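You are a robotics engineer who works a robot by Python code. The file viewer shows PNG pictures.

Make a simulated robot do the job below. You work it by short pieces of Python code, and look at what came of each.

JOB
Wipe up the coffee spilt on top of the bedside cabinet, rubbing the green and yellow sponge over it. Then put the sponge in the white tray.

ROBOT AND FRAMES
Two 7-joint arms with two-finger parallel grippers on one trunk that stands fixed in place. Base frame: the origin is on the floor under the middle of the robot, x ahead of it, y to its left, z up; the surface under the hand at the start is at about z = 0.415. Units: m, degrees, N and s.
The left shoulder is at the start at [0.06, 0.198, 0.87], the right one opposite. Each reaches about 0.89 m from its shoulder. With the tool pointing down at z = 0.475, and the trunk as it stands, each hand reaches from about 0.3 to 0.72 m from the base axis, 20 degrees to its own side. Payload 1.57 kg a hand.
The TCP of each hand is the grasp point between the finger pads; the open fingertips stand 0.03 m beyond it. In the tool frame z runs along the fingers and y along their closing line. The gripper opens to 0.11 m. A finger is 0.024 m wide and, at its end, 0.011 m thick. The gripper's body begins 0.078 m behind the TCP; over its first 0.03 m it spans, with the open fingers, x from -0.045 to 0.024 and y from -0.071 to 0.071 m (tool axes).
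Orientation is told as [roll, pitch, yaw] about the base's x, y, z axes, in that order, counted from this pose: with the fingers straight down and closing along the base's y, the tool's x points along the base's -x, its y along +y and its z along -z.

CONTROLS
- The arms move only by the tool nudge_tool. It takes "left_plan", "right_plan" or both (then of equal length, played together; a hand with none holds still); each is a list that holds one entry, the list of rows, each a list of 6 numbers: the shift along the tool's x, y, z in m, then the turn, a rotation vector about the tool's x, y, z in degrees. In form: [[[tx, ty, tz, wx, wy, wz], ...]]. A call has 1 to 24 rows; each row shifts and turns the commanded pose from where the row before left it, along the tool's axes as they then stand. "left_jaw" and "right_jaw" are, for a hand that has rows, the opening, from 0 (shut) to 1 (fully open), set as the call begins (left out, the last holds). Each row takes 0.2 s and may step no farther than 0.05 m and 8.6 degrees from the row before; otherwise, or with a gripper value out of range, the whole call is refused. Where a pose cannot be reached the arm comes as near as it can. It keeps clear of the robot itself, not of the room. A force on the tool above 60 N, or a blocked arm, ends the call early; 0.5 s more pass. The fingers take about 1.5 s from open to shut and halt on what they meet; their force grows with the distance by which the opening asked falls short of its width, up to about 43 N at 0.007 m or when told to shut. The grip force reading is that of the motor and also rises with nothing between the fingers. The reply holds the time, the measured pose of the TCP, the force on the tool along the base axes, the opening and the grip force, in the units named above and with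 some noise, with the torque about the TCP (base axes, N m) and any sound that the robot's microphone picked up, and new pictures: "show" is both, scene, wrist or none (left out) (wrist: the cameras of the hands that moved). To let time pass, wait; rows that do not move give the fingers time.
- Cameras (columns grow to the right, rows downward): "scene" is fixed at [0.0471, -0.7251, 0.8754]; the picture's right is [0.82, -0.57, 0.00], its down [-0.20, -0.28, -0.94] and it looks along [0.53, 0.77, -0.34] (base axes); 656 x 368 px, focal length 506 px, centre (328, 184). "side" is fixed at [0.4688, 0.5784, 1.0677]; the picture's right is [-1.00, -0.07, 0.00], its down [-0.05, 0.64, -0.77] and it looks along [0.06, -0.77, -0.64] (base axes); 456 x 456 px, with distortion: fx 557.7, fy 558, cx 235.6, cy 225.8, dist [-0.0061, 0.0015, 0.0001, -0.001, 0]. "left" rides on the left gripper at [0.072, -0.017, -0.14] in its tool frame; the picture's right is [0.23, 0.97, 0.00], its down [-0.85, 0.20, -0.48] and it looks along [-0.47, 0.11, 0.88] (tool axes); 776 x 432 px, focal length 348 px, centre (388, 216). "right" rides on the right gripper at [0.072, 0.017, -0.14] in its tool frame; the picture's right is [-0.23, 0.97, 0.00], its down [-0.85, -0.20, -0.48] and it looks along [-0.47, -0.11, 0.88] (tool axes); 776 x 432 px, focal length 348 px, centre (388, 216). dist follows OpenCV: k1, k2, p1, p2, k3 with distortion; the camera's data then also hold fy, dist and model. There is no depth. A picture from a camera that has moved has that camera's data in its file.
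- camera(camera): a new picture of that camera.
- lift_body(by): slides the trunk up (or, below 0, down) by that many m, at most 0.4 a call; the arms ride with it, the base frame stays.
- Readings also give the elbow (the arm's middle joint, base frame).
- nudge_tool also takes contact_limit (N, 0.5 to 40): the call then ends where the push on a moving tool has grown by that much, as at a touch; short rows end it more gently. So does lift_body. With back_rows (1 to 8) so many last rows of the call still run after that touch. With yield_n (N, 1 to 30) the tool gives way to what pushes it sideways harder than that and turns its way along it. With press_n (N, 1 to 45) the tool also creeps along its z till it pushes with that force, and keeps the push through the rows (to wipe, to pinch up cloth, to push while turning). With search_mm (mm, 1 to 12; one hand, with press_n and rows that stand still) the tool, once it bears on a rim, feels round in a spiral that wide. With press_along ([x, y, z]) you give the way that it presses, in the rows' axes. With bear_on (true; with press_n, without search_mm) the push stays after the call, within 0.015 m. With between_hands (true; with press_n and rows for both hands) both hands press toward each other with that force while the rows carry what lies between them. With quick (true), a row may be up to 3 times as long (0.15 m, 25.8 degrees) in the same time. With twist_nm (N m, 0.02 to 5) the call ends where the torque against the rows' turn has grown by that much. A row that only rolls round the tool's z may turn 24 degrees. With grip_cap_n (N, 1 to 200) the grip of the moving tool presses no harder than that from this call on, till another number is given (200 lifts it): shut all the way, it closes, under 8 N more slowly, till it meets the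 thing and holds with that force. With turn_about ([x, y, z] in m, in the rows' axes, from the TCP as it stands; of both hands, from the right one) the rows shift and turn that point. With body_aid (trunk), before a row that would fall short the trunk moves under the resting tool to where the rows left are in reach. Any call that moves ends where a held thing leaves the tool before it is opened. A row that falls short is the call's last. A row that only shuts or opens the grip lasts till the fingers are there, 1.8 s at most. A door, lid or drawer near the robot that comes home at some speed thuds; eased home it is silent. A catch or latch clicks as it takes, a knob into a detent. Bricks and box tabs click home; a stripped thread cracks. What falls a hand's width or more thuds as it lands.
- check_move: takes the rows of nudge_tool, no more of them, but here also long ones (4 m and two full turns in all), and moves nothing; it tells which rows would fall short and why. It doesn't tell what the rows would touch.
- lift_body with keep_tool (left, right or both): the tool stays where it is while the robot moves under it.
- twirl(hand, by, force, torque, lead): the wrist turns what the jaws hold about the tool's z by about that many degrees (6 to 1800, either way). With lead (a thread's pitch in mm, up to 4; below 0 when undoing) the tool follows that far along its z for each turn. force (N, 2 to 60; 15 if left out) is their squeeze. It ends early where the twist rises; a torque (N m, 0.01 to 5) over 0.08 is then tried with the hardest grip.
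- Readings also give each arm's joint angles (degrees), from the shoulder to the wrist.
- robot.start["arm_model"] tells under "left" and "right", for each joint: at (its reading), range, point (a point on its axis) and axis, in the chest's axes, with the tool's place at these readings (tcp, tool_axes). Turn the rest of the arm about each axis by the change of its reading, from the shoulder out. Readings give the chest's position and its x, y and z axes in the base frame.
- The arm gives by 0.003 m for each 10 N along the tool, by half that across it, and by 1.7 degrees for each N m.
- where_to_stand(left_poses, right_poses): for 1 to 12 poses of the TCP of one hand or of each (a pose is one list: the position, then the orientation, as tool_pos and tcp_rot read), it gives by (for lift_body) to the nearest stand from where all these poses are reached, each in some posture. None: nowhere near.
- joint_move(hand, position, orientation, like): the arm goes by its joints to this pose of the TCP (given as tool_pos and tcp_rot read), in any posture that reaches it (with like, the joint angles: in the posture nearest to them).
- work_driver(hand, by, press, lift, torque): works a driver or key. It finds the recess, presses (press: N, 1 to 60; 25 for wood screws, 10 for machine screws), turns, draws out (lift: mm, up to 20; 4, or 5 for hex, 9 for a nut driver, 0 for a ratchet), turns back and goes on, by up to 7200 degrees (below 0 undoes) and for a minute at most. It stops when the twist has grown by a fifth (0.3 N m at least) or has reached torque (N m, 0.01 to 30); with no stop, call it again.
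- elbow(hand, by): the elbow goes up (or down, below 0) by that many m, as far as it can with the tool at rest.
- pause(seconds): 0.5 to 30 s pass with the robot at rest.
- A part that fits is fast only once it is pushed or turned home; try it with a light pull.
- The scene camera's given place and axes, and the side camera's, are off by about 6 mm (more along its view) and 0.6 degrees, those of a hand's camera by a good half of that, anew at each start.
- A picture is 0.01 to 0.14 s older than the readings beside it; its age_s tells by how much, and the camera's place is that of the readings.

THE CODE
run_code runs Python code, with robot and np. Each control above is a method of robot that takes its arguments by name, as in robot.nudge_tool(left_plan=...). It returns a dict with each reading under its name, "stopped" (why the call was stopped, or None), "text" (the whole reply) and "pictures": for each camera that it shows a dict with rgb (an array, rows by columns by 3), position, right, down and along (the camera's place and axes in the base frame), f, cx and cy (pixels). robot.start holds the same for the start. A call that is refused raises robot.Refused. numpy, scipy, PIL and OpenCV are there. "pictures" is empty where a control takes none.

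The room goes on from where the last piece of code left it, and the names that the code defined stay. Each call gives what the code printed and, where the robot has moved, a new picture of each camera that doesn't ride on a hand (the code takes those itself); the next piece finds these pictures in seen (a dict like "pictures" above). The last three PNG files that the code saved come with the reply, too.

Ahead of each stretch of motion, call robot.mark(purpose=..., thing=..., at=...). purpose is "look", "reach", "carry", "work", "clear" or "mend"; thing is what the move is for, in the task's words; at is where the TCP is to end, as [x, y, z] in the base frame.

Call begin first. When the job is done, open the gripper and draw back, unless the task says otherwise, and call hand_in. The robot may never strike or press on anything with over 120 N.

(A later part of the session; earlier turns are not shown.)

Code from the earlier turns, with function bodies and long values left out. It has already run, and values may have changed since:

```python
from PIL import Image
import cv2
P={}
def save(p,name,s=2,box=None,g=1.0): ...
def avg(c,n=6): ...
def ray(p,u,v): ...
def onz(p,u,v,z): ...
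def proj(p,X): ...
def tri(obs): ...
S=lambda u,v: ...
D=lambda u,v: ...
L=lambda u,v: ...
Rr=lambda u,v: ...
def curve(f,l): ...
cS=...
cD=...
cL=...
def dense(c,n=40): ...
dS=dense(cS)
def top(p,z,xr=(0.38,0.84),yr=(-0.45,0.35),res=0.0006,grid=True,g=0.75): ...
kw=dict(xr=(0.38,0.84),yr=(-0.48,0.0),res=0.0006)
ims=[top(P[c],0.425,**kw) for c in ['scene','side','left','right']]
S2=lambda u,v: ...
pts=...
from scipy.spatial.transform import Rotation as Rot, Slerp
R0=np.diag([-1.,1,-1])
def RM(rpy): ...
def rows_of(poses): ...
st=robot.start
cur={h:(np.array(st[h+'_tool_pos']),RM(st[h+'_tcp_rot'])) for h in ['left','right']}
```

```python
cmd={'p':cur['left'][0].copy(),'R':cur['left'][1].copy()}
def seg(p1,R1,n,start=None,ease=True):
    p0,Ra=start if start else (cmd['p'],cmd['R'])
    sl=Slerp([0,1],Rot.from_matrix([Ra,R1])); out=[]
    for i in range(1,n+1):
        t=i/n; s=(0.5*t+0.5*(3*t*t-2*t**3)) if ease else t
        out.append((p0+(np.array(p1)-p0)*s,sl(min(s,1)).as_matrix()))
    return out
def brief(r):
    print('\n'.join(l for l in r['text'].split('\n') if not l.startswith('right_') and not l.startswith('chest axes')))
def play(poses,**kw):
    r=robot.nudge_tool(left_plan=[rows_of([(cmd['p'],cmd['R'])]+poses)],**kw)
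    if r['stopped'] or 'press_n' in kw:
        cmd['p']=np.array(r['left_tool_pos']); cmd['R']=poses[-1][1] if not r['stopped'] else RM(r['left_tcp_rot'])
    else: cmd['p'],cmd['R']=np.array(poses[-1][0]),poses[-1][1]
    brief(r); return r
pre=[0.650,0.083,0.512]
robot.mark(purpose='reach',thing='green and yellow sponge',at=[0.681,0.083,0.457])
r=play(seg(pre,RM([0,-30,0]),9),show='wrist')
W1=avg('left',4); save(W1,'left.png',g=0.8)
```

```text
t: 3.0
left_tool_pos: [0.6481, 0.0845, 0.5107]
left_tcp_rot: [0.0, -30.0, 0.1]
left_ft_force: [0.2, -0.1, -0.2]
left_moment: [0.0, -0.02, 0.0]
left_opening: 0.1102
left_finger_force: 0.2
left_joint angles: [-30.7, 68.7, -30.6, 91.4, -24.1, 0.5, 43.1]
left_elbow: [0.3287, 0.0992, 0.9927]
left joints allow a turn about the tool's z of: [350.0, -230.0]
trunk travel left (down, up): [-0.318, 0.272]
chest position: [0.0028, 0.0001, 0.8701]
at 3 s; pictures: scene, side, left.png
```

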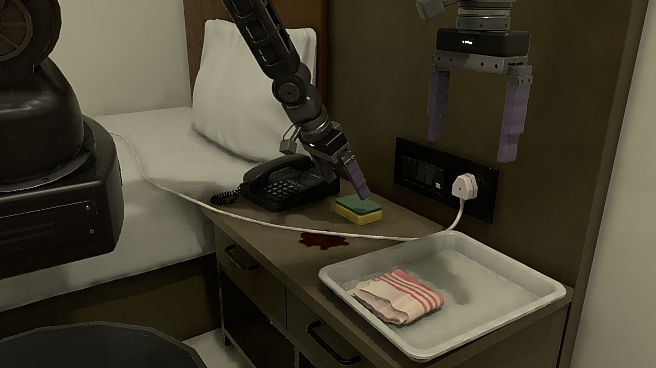

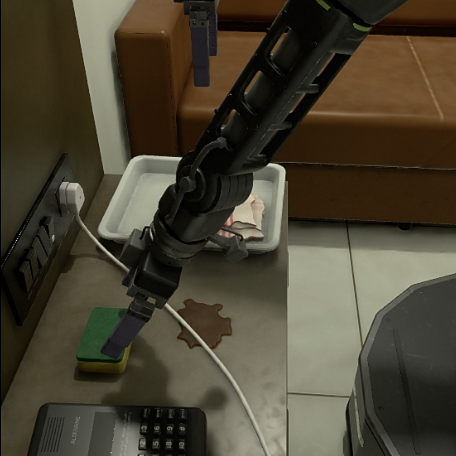

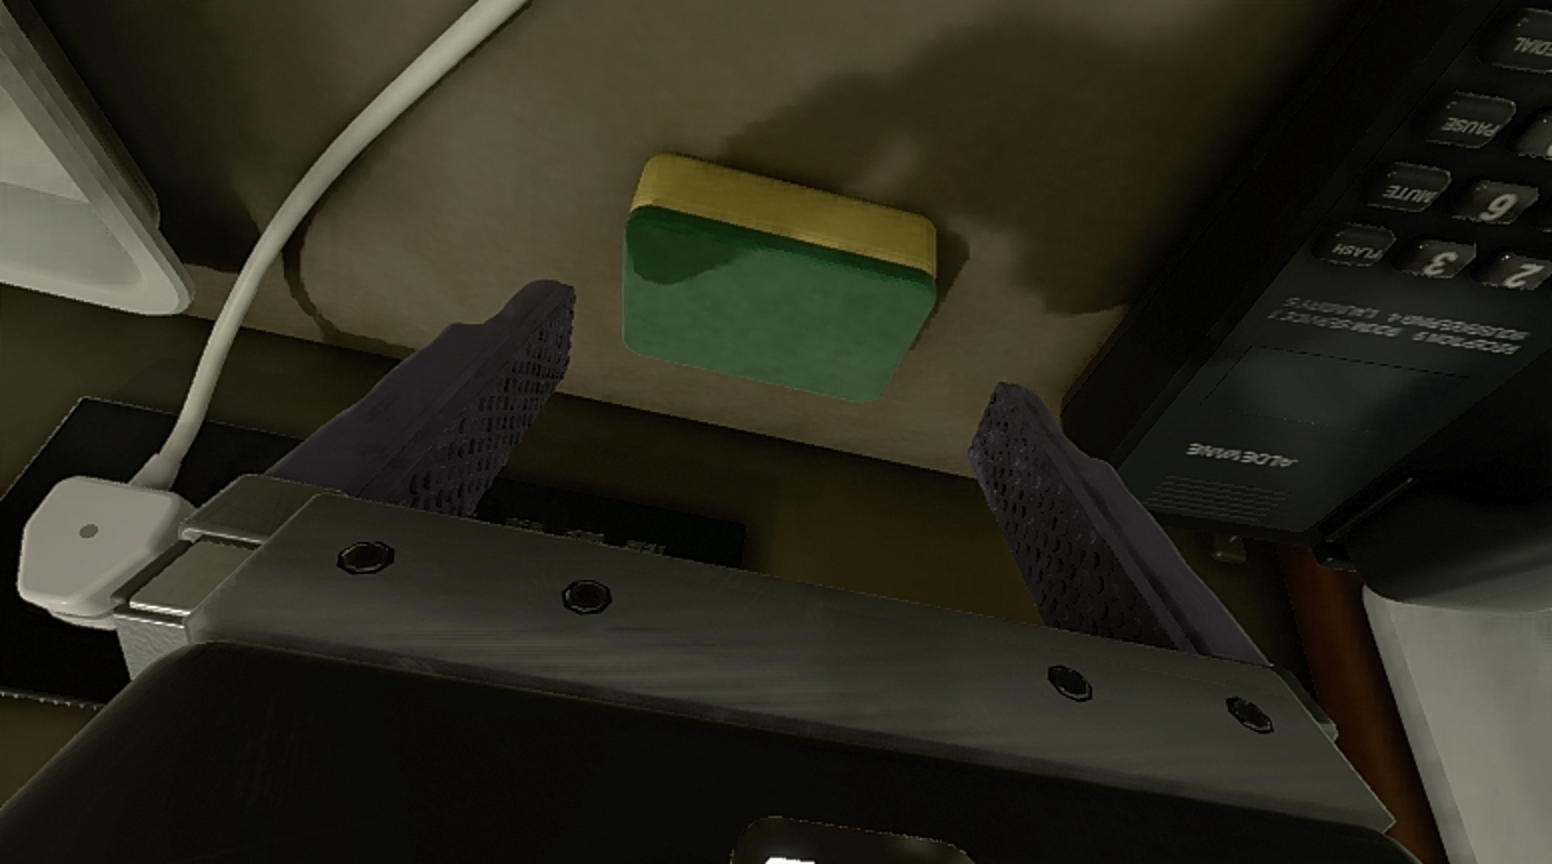

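```python
w=lambda u,v:(W1,u/2,v/2)
for k,o in {'-x+y':[w(938,284),L(724,314),D(366,1085)],'-x-y':[w(626,214),L(574,277),D(408,927)],'+x+y':[w(880,405),L(708,401),D(224,1077)],'+x-y':[w(623,348),D(284,920),Rr(1352,316)],'screw':[w(89,531),L(230,453),D(241,593)]}.items(): print(k,*tri(o))
pm=np.array(r['left_tool_pos']);Rm=RM(r['left_tcp_rot'])
for sy in (-1,1):
    for sx in (-1,1): print(sy,sx,2*proj(W1,pm+Rm@np.array([0.012*sx,0.055*sy,0.03])))
for z in (0.445,0.448):
    print(z,[onz(*w(*q),z) for q in [(938,284),(626,214),(880,405),(623,348)]])
for z in (0.413,0.415,0.418): print(z,onz(*w(790,182),z))
kw=dict(xr=(0.60,0.84),yr=(-0.04,0.2),res=0.0004)
Image.fromarray(np.hstack([top(W1,0.447,**kw),top(P['left'],0.447,**kw),top(P['right'],0.447,**kw)])).save('top.png')
```

```text
-x+y [0.6573 0.1298 0.4481] [0.0021 0.0036 0.003 ]
-x-y [0.6552 0.0384 0.4518] [0.0016 0.002  0.0012]
+x+y [0.7191 0.1321 0.4507] [0.0012 0.0018 0.0012]
+x-y [0.7215 0.0333 0.4458] [0.003  0.0034 0.0028]
screw [ 0.7698 -0.1191  0.531 ] [0.0008 0.0018 0.0012]
-1 -1 [564.2631 359.4496]
-1 1 [572.5715 272.2888]
1 -1 [956.8584 441.8624]
1 1 [988.2802 365.2856]
0.445 [array([0.6604, 0.129 , 0.445 ]), array([0.6619, 0.0353, 0.445 ]), array([0.7266, 0.1333, 0.445 ]), array([0.7255, 0.0353, 0.445 ])]
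0.448 [array([0.6576, 0.1278, 0.448 ]), array([0.659 , 0.0359, 0.448 ]), array([0.7225, 0.132 , 0.448 ]), array([0.7214, 0.036 , 0.448 ])]
0.413 [0.6629 0.0805 0.413 ]
0.415 [0.6613 0.0804 0.415 ]
0.418 [0.6589 0.0801 0.418 ]
at 3 s; pictures: top.png
```

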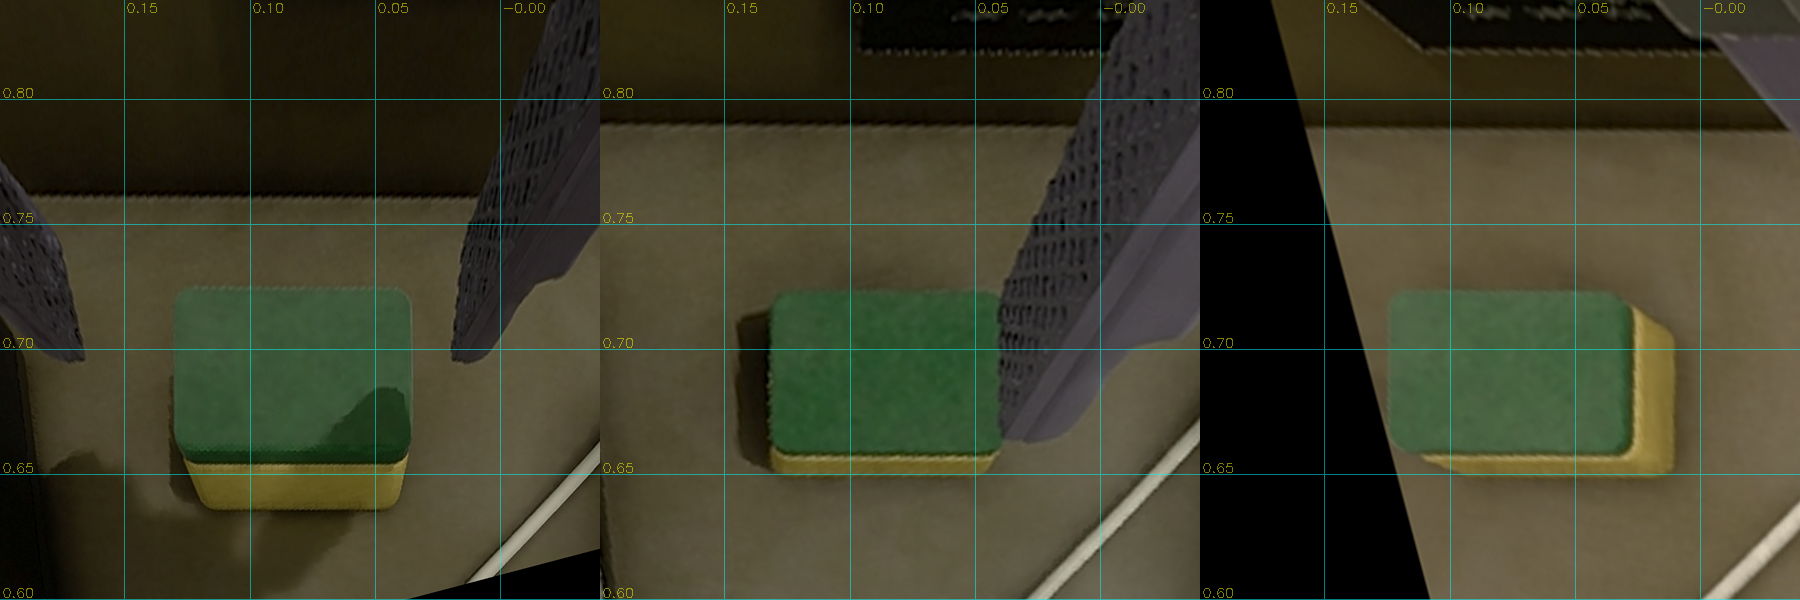

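```python
cmd['p']=np.array(r['left_tool_pos'])
r=play(seg([0.682,0.0818,0.457],RM([0,-30,0]),5))
if not r['stopped'] and np.linalg.norm(r['left_ft_force'])<3:
    r=play([(cmd['p'],cmd['R'])],left_jaw=0.0,grip_cap_n=16)
W2=avg('left',3); save(W2,'left.png',g=0.8)
a=avg('scene',3);b=avg('side',3)
save(a,'scene_c.png',6,box=(280,140,440,260),g=0.7);save(b,'side_c.png',5,box=(50,250,250,400),g=0.8)
```

```text
t: 4.4
left_tool_pos: [0.6823, 0.0811, 0.4571]
left_tcp_rot: [0.0, -29.9, 0.0]
left_ft_force: [0.2, -0.1, -0.8]
left_moment: [-0.02, -0.01, 0.02]
left_opening: 0.1102
left_finger_force: 0.2
left_joint angles: [-23.3, 79.1, -27.1, 76.1, -24.2, 3.7, 41.7]
left_elbow: [0.3498, 0.1066, 0.9316]
left joints allow a turn about the tool's z of: [260.0, -220.0]
trunk travel left (down, up): [-0.318, 0.272]
chest position: [0.0029, 0.0001, 0.8701]
t: 9.9
left_tool_pos: [0.6827, 0.0807, 0.4597]
left_tcp_rot: [0.0, -30.1, 0.0]
left_ft_force: [0.9, 0.7, 4.6]
left_mean force: [0.3, -0.03, 2.22]
left_moment: [0.01, -0.09, -0.03]
left_opening: 0.0582
left_finger_force: 8.0
left_joint angles: [-23.3, 78.8, -27.0, 76.3, -24.1, 3.6, 41.4]
left_elbow: [0.3506, 0.1072, 0.9343]
left joints allow a turn about the tool's z of: [260.0, -220.0]
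trunk travel left (down, up): [-0.318, 0.272]
chest position: [0.0026, 0.0, 0.8701]
at 10 s; pictures: scene, side, left.png, scene_c.png, side_c.png
```

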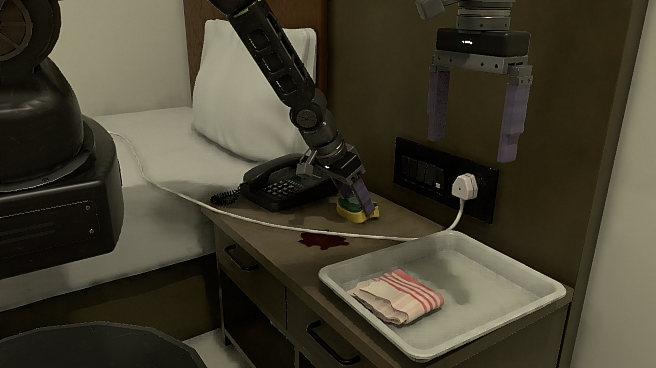

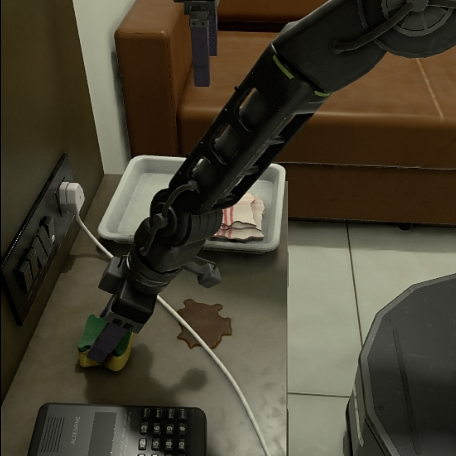

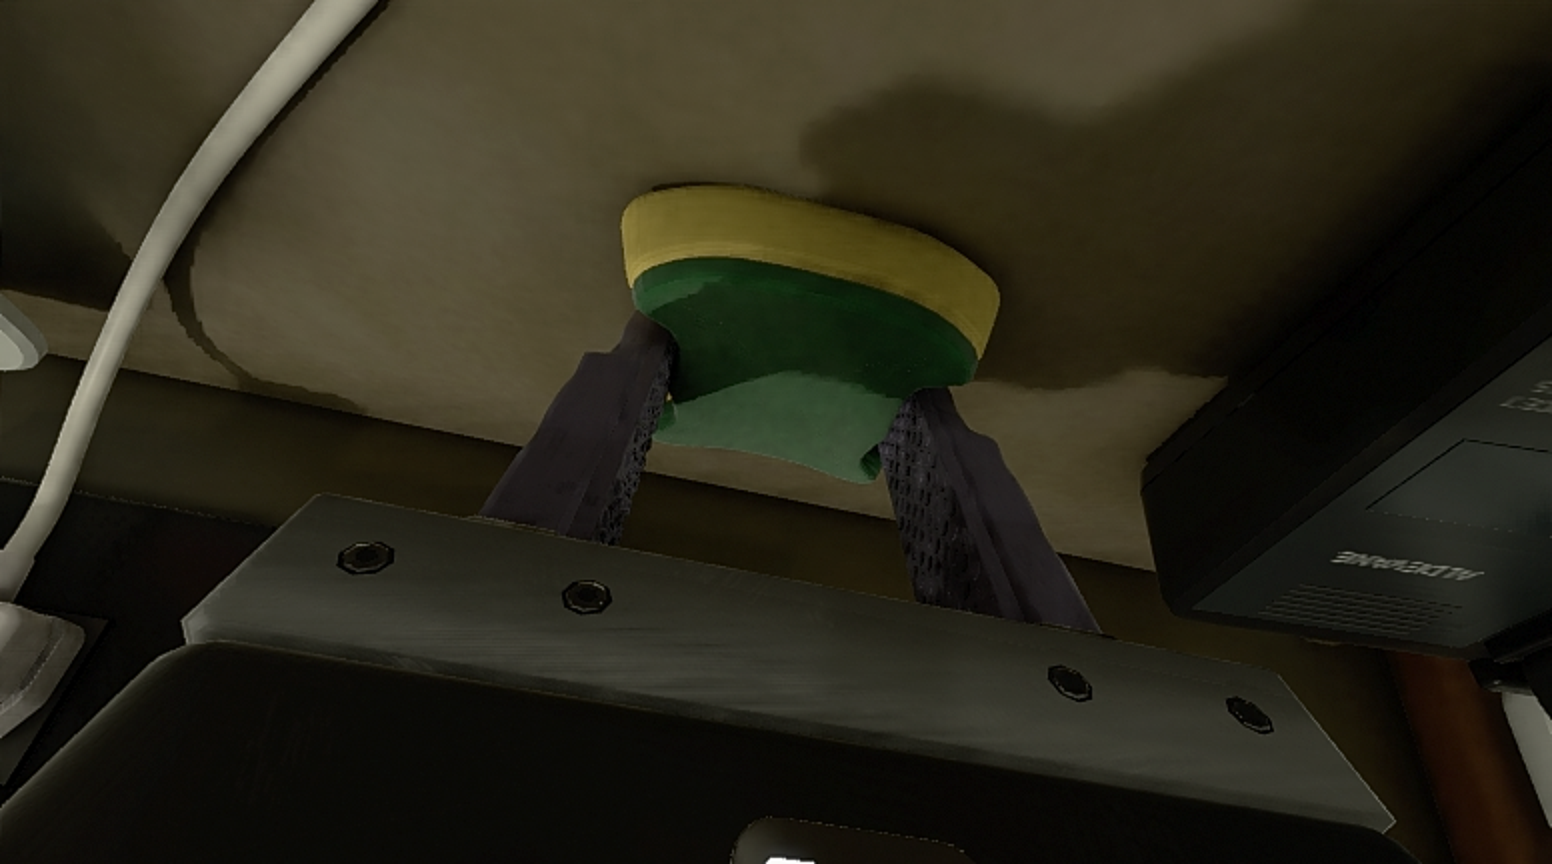

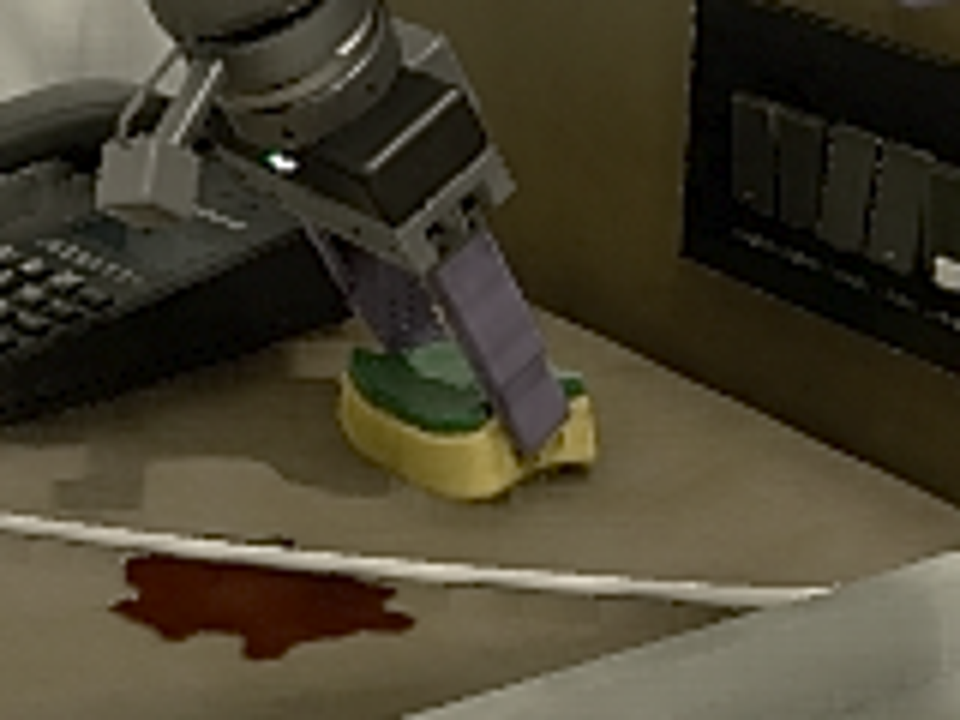

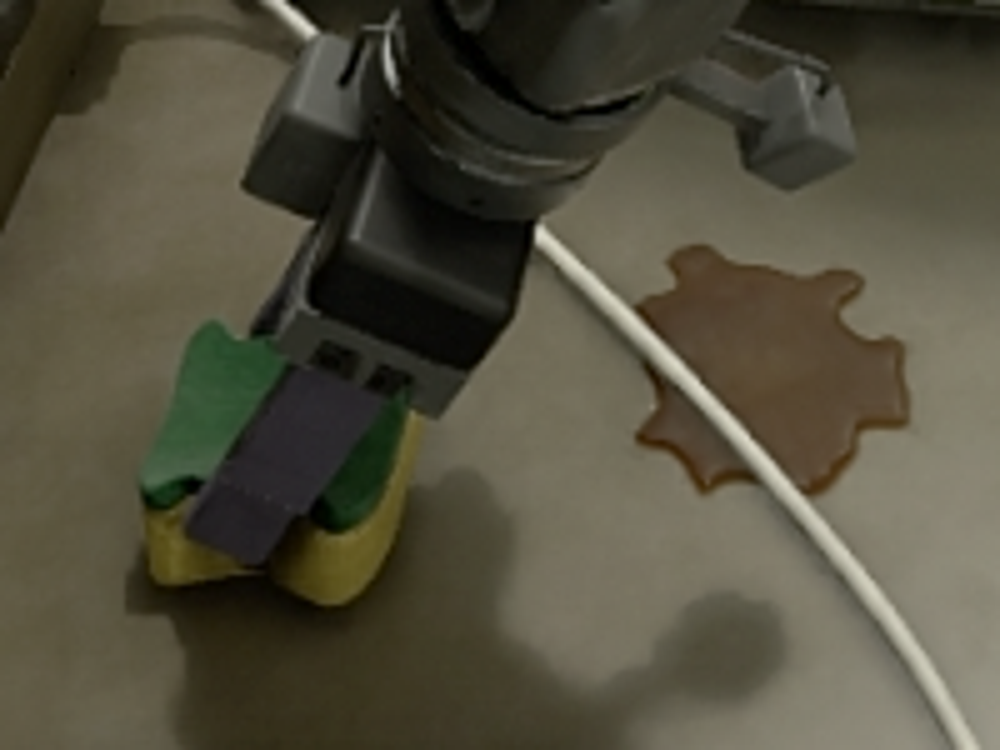

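```python
r=robot.camera(camera='left'); brief(r)
```

```text
taken
at 10 s; pictures: none, as the robot has not moved
```

```python
from scipy.interpolate import PchipInterpolator
YAW=41
U=np.array([np.cos(np.radians(YAW)),np.sin(np.radians(YAW)),0]);V=np.array([-U[1],U[0],0]);C=np.array([0.56,0.033,0])
RW=RM([0,-30,YAW])
def uv(u,v,z): return C+(u-0.008)*U+v*V+np.array([0,0,z])   # TCP for sponge centre at u,v
def touv(p): d=np.array(p)-C; return np.array([d@U+0.008,d@V,d[2]])
def spline(pts,rpys,n,ts=None):
    pts=np.array(pts,float)
    if ts is None:
        ts=np.r_[0,np.cumsum(np.linalg.norm(np.diff(pts,axis=0),axis=1))]; ts=ts/ts[-1]
    f=PchipInterpolator(ts,np.c_[pts,np.array(rpys,float)]); out=[]
    for i in range(1,n+1):
        t=i/n; s=0.5*t+0.5*(3*t*t-2*t**3); q=f(min(s,1)); out.append((q[:3],RM(q[3:])))
    return out
tgt=uv(-0.05,-0.028,0.475)
robot.mark(purpose='carry',thing='green and yellow sponge',at=[float(x) for x in tgt])
ps=spline([cmd['p'],[0.672,0.077,0.49],[0.60,0.025,0.505],tgt+[0.01,0.008,0.02],tgt],[[0,-30,0],[0,-30,4],[0,-30,22],[0,-30,38],[0,-30,41]],12)
r=play(ps,left_jaw=0.63)
def look(box1=(260,160,420,280),box2=(110,240,310,390)):
    global Wl,As,Ad
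    Wl=avg('left',3); save(Wl,'left.png',1.6,g=0.75)
    As=avg('scene',4);Ad=avg('side',4)
    save(As,'scene_c.png',6,box=box1,g=0.7);save(Ad,'side_c.png',5,box=box2,g=0.8)
look()
```

```text
t: 13.0
left_tool_pos: [0.5366, -0.0264, 0.4774]
left_tcp_rot: [0.3, -30.2, 40.8]
left_ft_force: [-0.1, -0.2, -0.1]
left_moment: [-0.01, -0.01, -0.01]
left_opening: 0.0699
left_finger_force: 4.5
left_joint angles: [-64.3, 90.7, -42.4, 85.4, 3.4, 26.7, 89.3]
left_elbow: [0.2155, -0.0618, 0.9346]
left joints allow a turn about the tool's z of: [300.0, -110.0]
trunk travel left (down, up): [-0.318, 0.272]
chest position: [0.0017, -0.0021, 0.8706]
at 13 s; pictures: scene, side, left.png, scene_c.png, side_c.png
```

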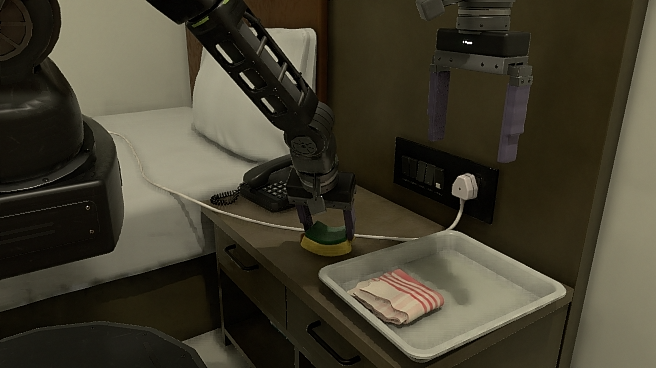

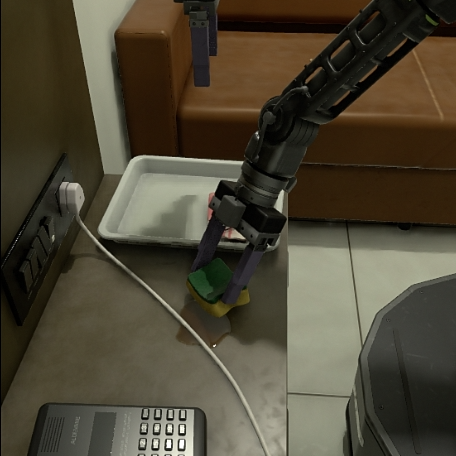

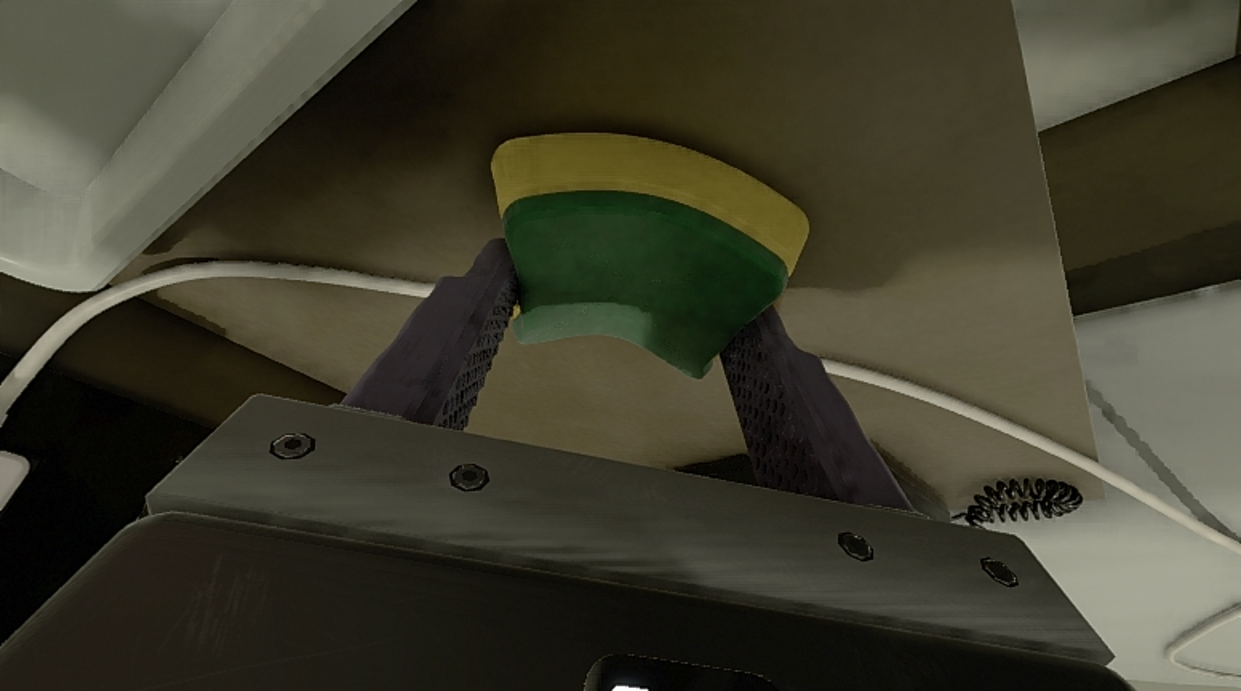

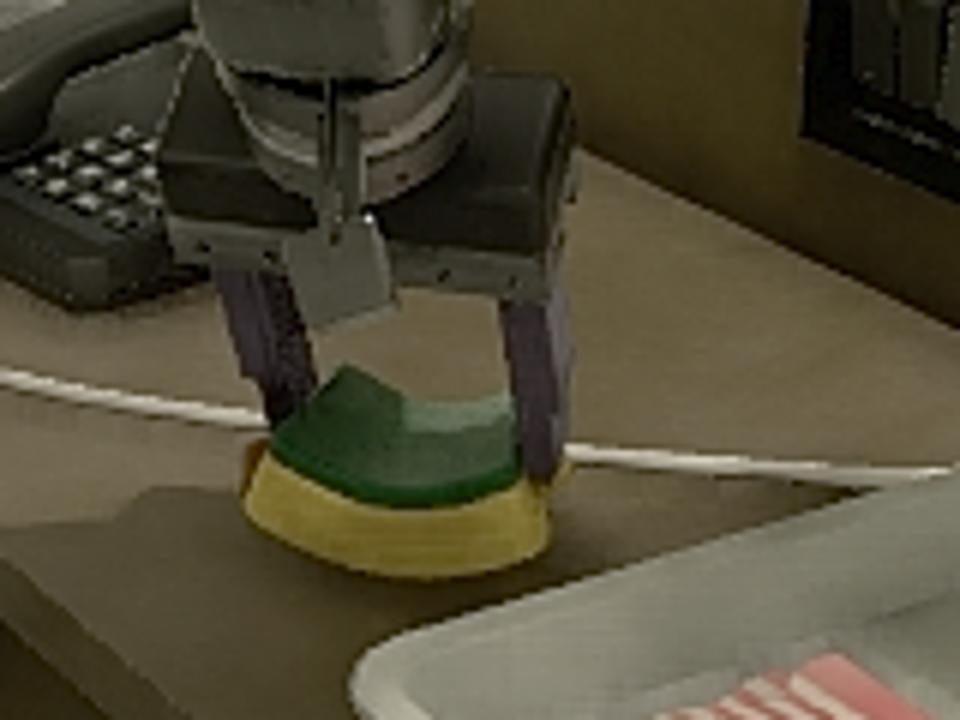

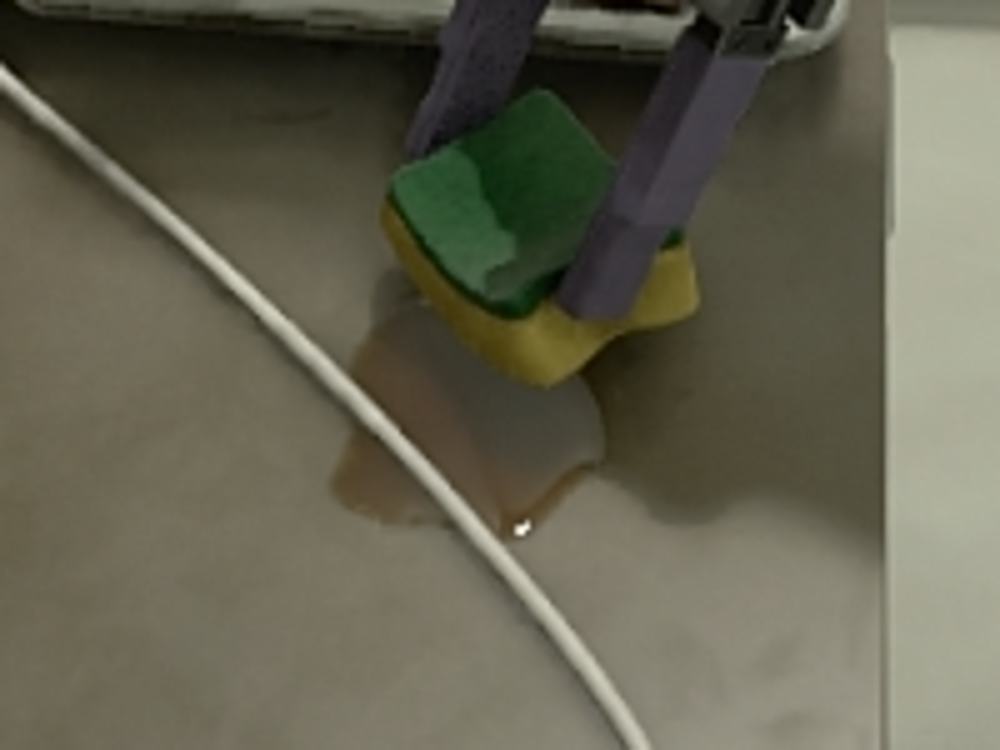

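```python
cmd['p']=np.array(r['left_tool_pos'])
tgt=uv(-0.047,-0.028,0.459)
robot.mark(purpose='work',thing='coffee spilt on the bedside cabinet',at=[float(x) for x in tgt])
r=play(seg(tgt,RW,4),contact_limit=7)
print(touv(r['left_tool_pos']))
def look2(z=0.416):
    global Wl,As,Ad,Ar
    Wl=avg('left',2);As=avg('scene',4);Ad=avg('side',4);Ar=avg('right',4)
    def crop(p,box,s,g=0.7):
        im=p['rgb'][box[1]:box[3],box[0]:box[2]]; im=(255*(im/255.)**g).astype(np.uint8)
        return cv2.resize(im,None,fx=s,fy=s,interpolation=cv2.INTER_CUBIC)
    a=crop(As,(250,170,410,290),5);b=crop(Ad,(110,250,310,400),4,0.8);c=crop(Wl,(188,20,588,320),2);d=crop(Ar,(576,0,776,150),4)
    Image.fromarray(np.vstack([np.hstack([a,b]),np.hstack([c,d])])).save('quad.png')
    kw=dict(xr=(0.42,0.72),yr=(-0.12,0.18),res=0.0004)
    Image.fromarray(np.hstack([top(As,z+0.005,**kw),top(Ad,z,**kw)])).save('top.png')
look2()
```

```text
t: 14.2
left_tool_pos: [0.5366, -0.0252, 0.4591]
left_tcp_rot: [0.2, -30.2, 40.8]
left_ft_force: [0.7, 0.1, 4.7]
left_moment: [0.0, -0.02, -0.01]
left_opening: 0.0704
left_finger_force: 6.0
left_joint angles: [-63.2, 93.3, -42.2, 83.4, 3.7, 25.9, 89.9]
left_elbow: [0.2208, -0.065, 0.9166]
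left joints allow a turn about the tool's z of: [300.0, -110.0]
trunk travel left (down, up): [-0.318, 0.272]
chest position: [0.0014, -0.0021, 0.8707]
[-0.0478 -0.0286  0.4591]
at 14 s; pictures: scene, side, quad.png, top.png
```

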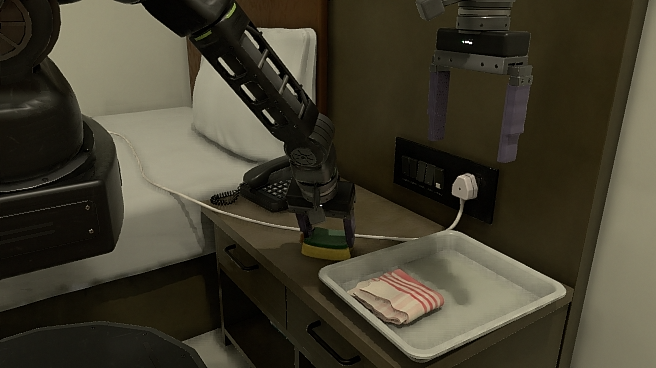

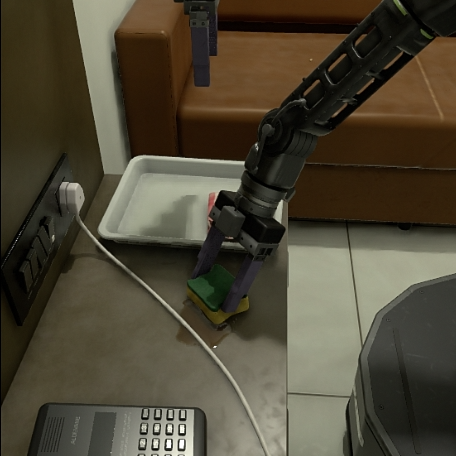

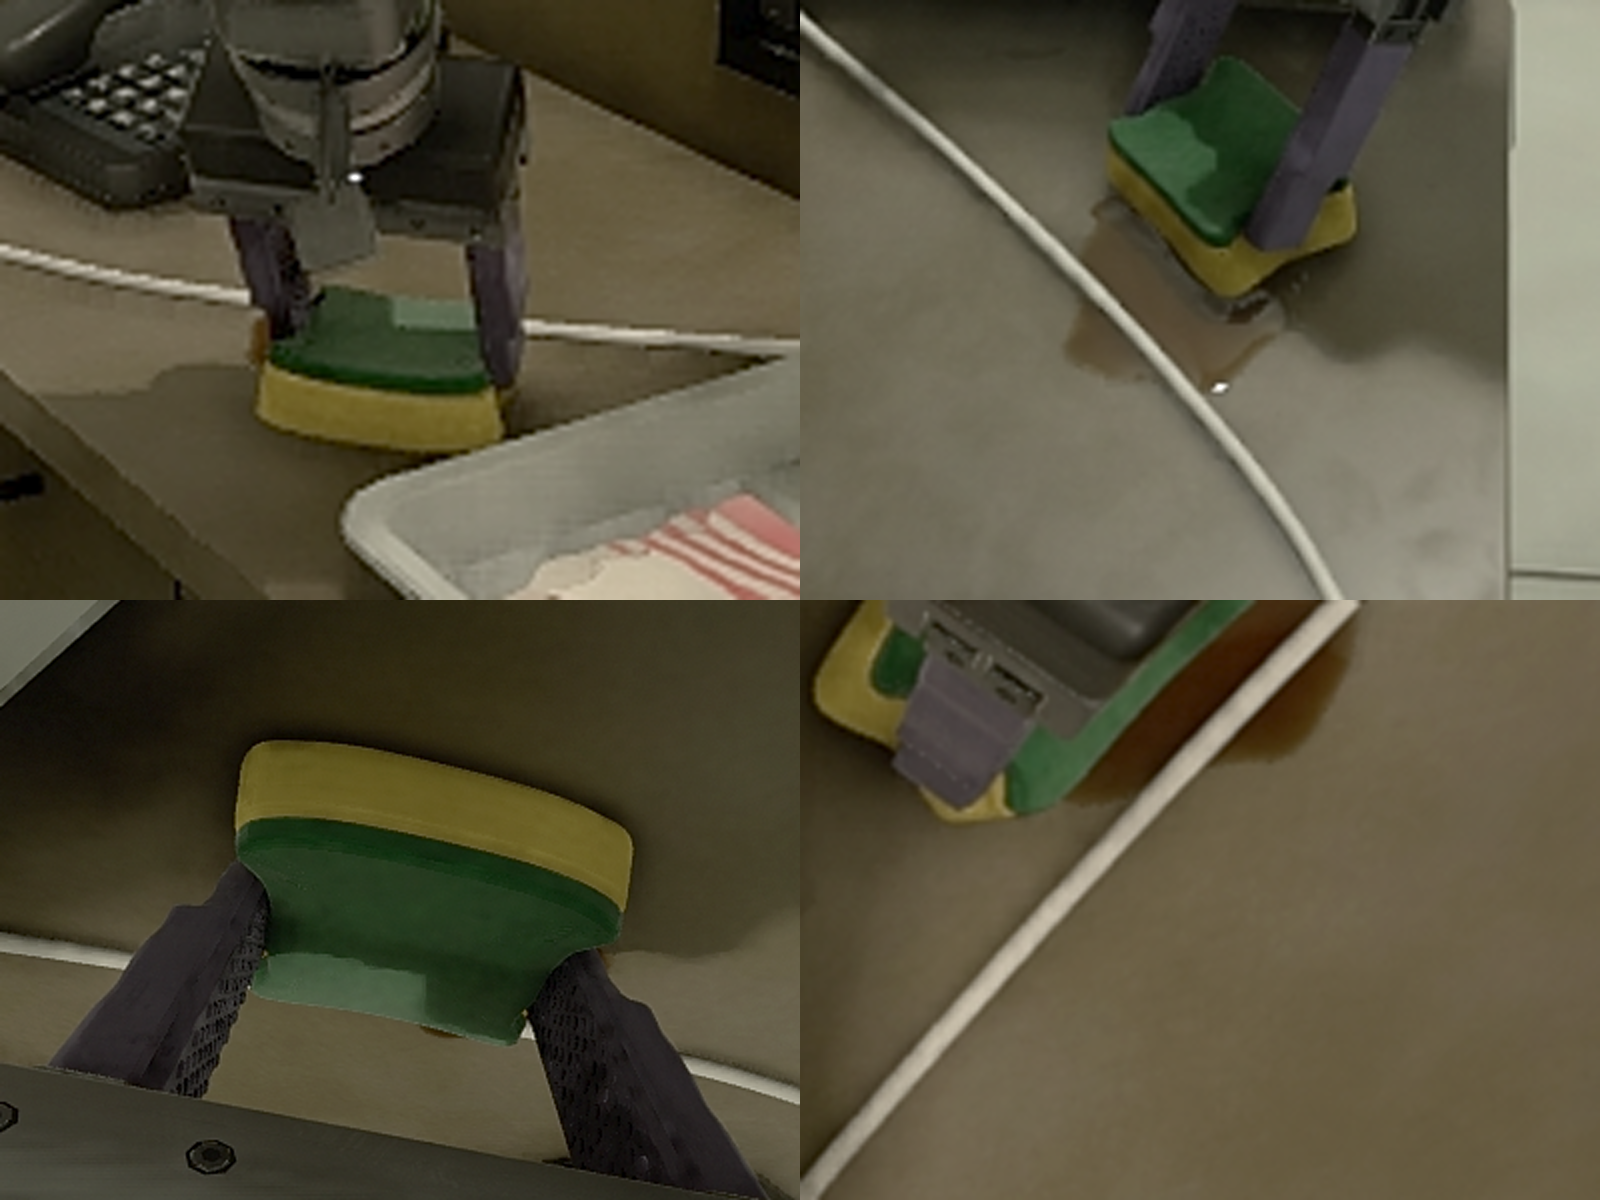

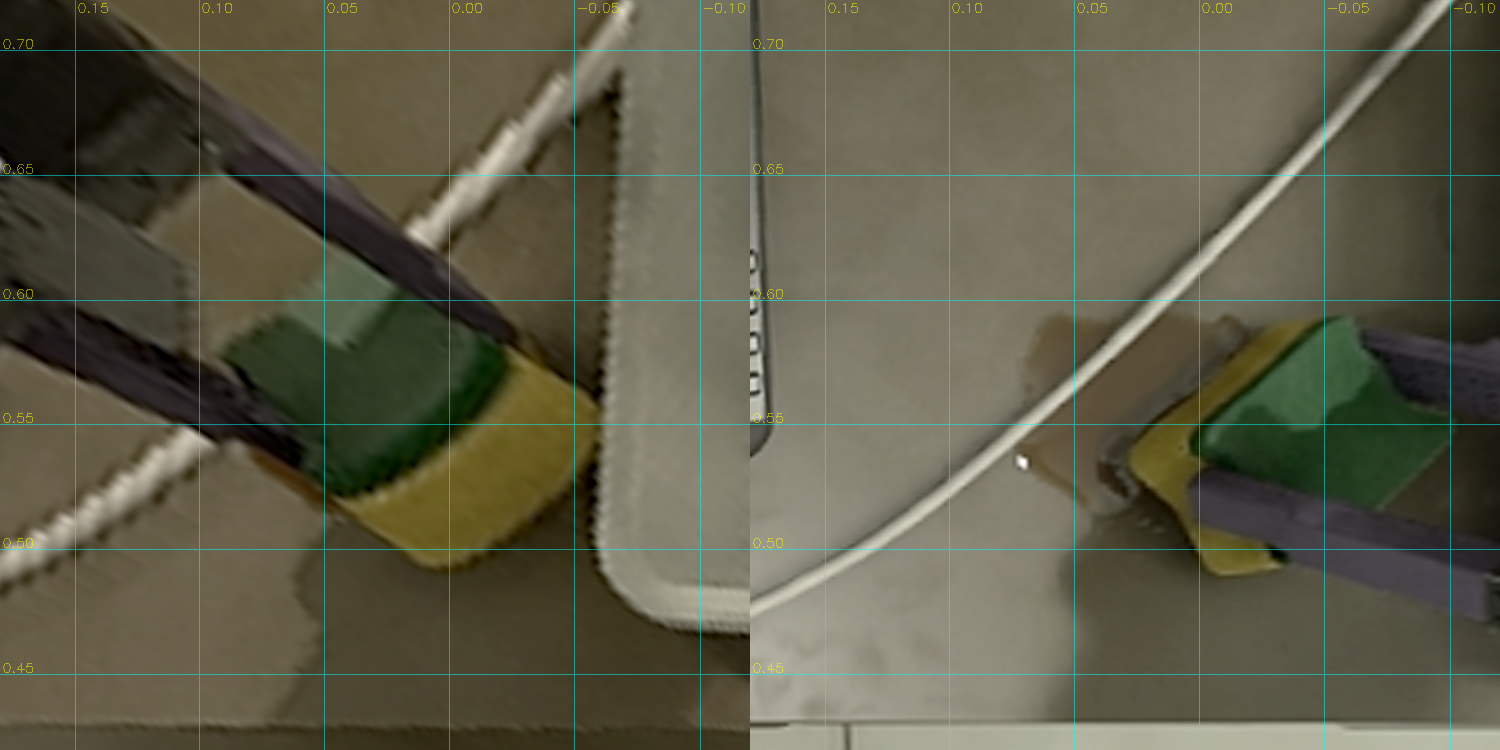

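```python
def rub(wps,step=0.009,R=None,**kw):
    pts=np.array([cmd['p']]+[uv(*q) for q in wps])
    ts=np.r_[0,np.cumsum(np.linalg.norm(np.diff(pts,axis=0),axis=1))]
    n=int(min(24,max(2,np.ceil(ts[-1]/step))))
    f=PchipInterpolator(ts/ts[-1],pts)
    r=play([(f(i/n),RW) for i in range(1,n+1)],**kw)
    F=np.array(r['left_ft_force']);print('uv',touv(r['left_tool_pos']),'F uvz',F@U,F@V,F[2]); return r
ZW=0.4585
robot.mark(purpose='work',thing='coffee spilt on the bedside cabinet',at=[float(x) for x in uv(-0.017,0.03,ZW)])
r=rub([(-0.024,-0.033,ZW),(-0.016,-0.02,ZW),(-0.017,0.03,ZW)],step=0.008)
look2()
```

```text
t: 17.1
left_tool_pos: [0.5222, 0.0388, 0.4588]
left_tcp_rot: [-0.3, -30.1, 41.0]
left_ft_force: [0.7, -2.2, 3.0]
left_moment: [-0.04, -0.1, -0.01]
left_opening: 0.0704
left_finger_force: 5.8
left_joint angles: [-62.2, 89.1, -42.6, 96.7, 3.3, 14.5, 86.8]
left_elbow: [0.2264, -0.0548, 0.9375]
left joints allow a turn about the tool's z of: [310.0, -130.0]
trunk travel left (down, up): [-0.318, 0.272]
chest position: [0.0016, -0.002, 0.8706]
uv [-0.0167  0.0292  0.4588] F uvz -0.9150331576231757 -2.1196023967834536 3.0
at 17 s; pictures: scene, side, quad.png, top.png
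```

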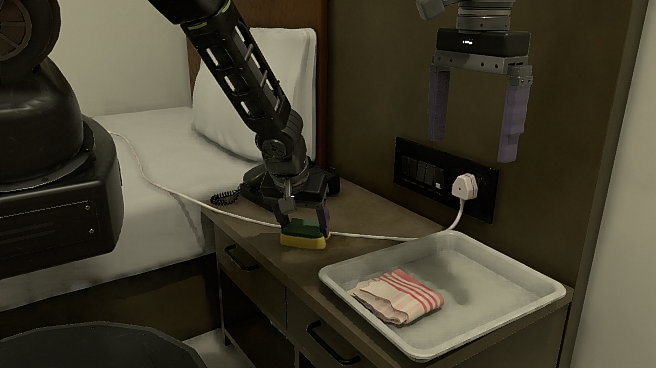

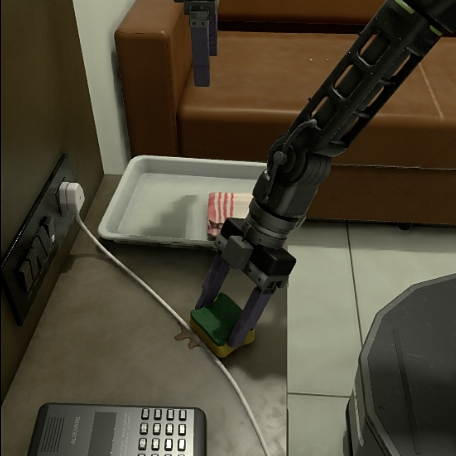

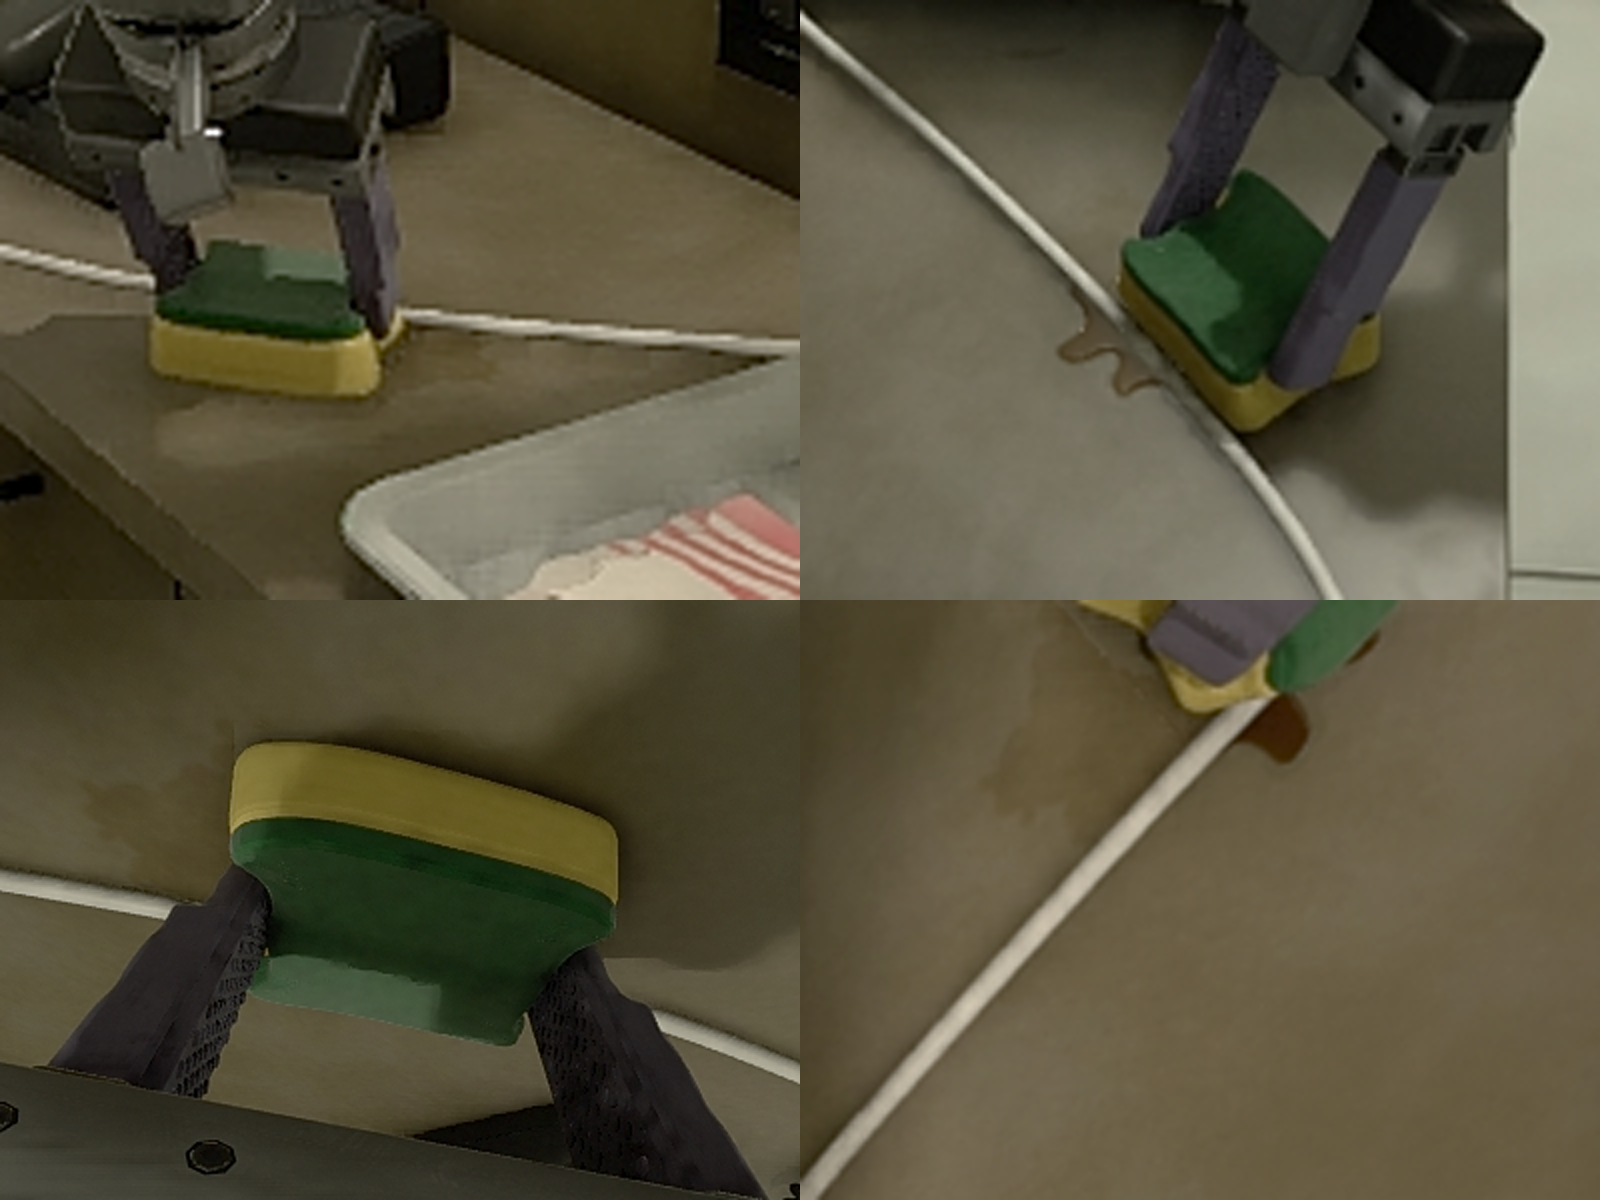

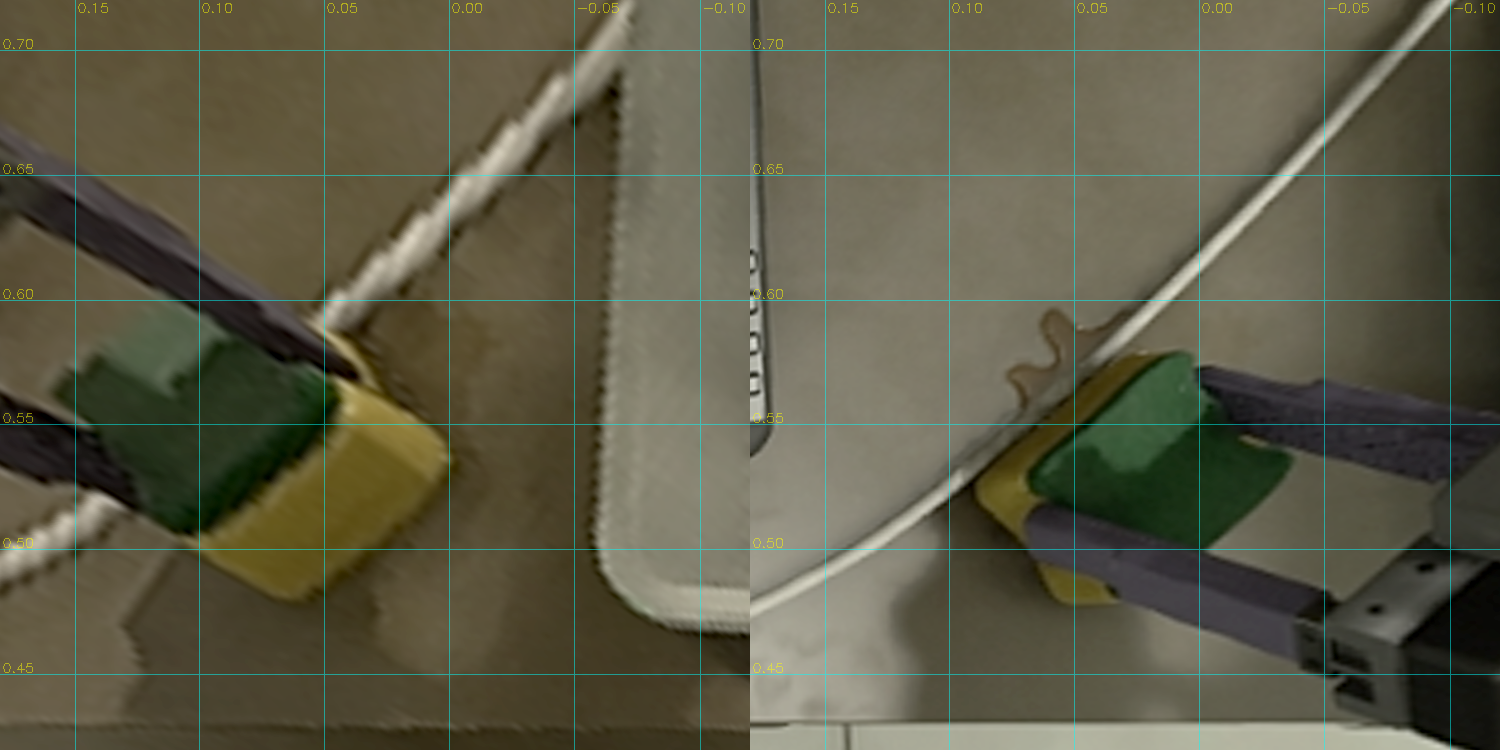

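```python
ZW=0.4575
robot.mark(purpose='work',thing='coffee spilt on the bedside cabinet',at=[float(x) for x in uv(0.001,0.015,ZW)])
r=rub([(0.001,0.015,ZW)],step=0.005,contact_limit=5)
look2()
```

```text
t: 18.4
left_tool_pos: [0.5436, 0.0399, 0.4569]
left_tcp_rot: [0.3, -29.8, 40.8]
left_ft_force: [-3.7, -0.1, 4.0]
left_moment: [0.03, 0.1, 0.01]
left_opening: 0.0704
left_finger_force: 5.6
left_joint angles: [-58.7, 89.9, -43.1, 91.6, 2.7, 17.4, 85.2]
left_elbow: [0.2402, -0.047, 0.9322]
left joints allow a turn about the tool's z of: [310.0, -130.0]
trunk travel left (down, up): [-0.318, 0.272]
chest position: [0.0014, -0.0019, 0.8706]
uv [0.0001 0.016  0.4569] F uvz -2.858031349723307 2.3519474492426 4.0
at 18 s; pictures: scene, side, quad.png, top.png
```

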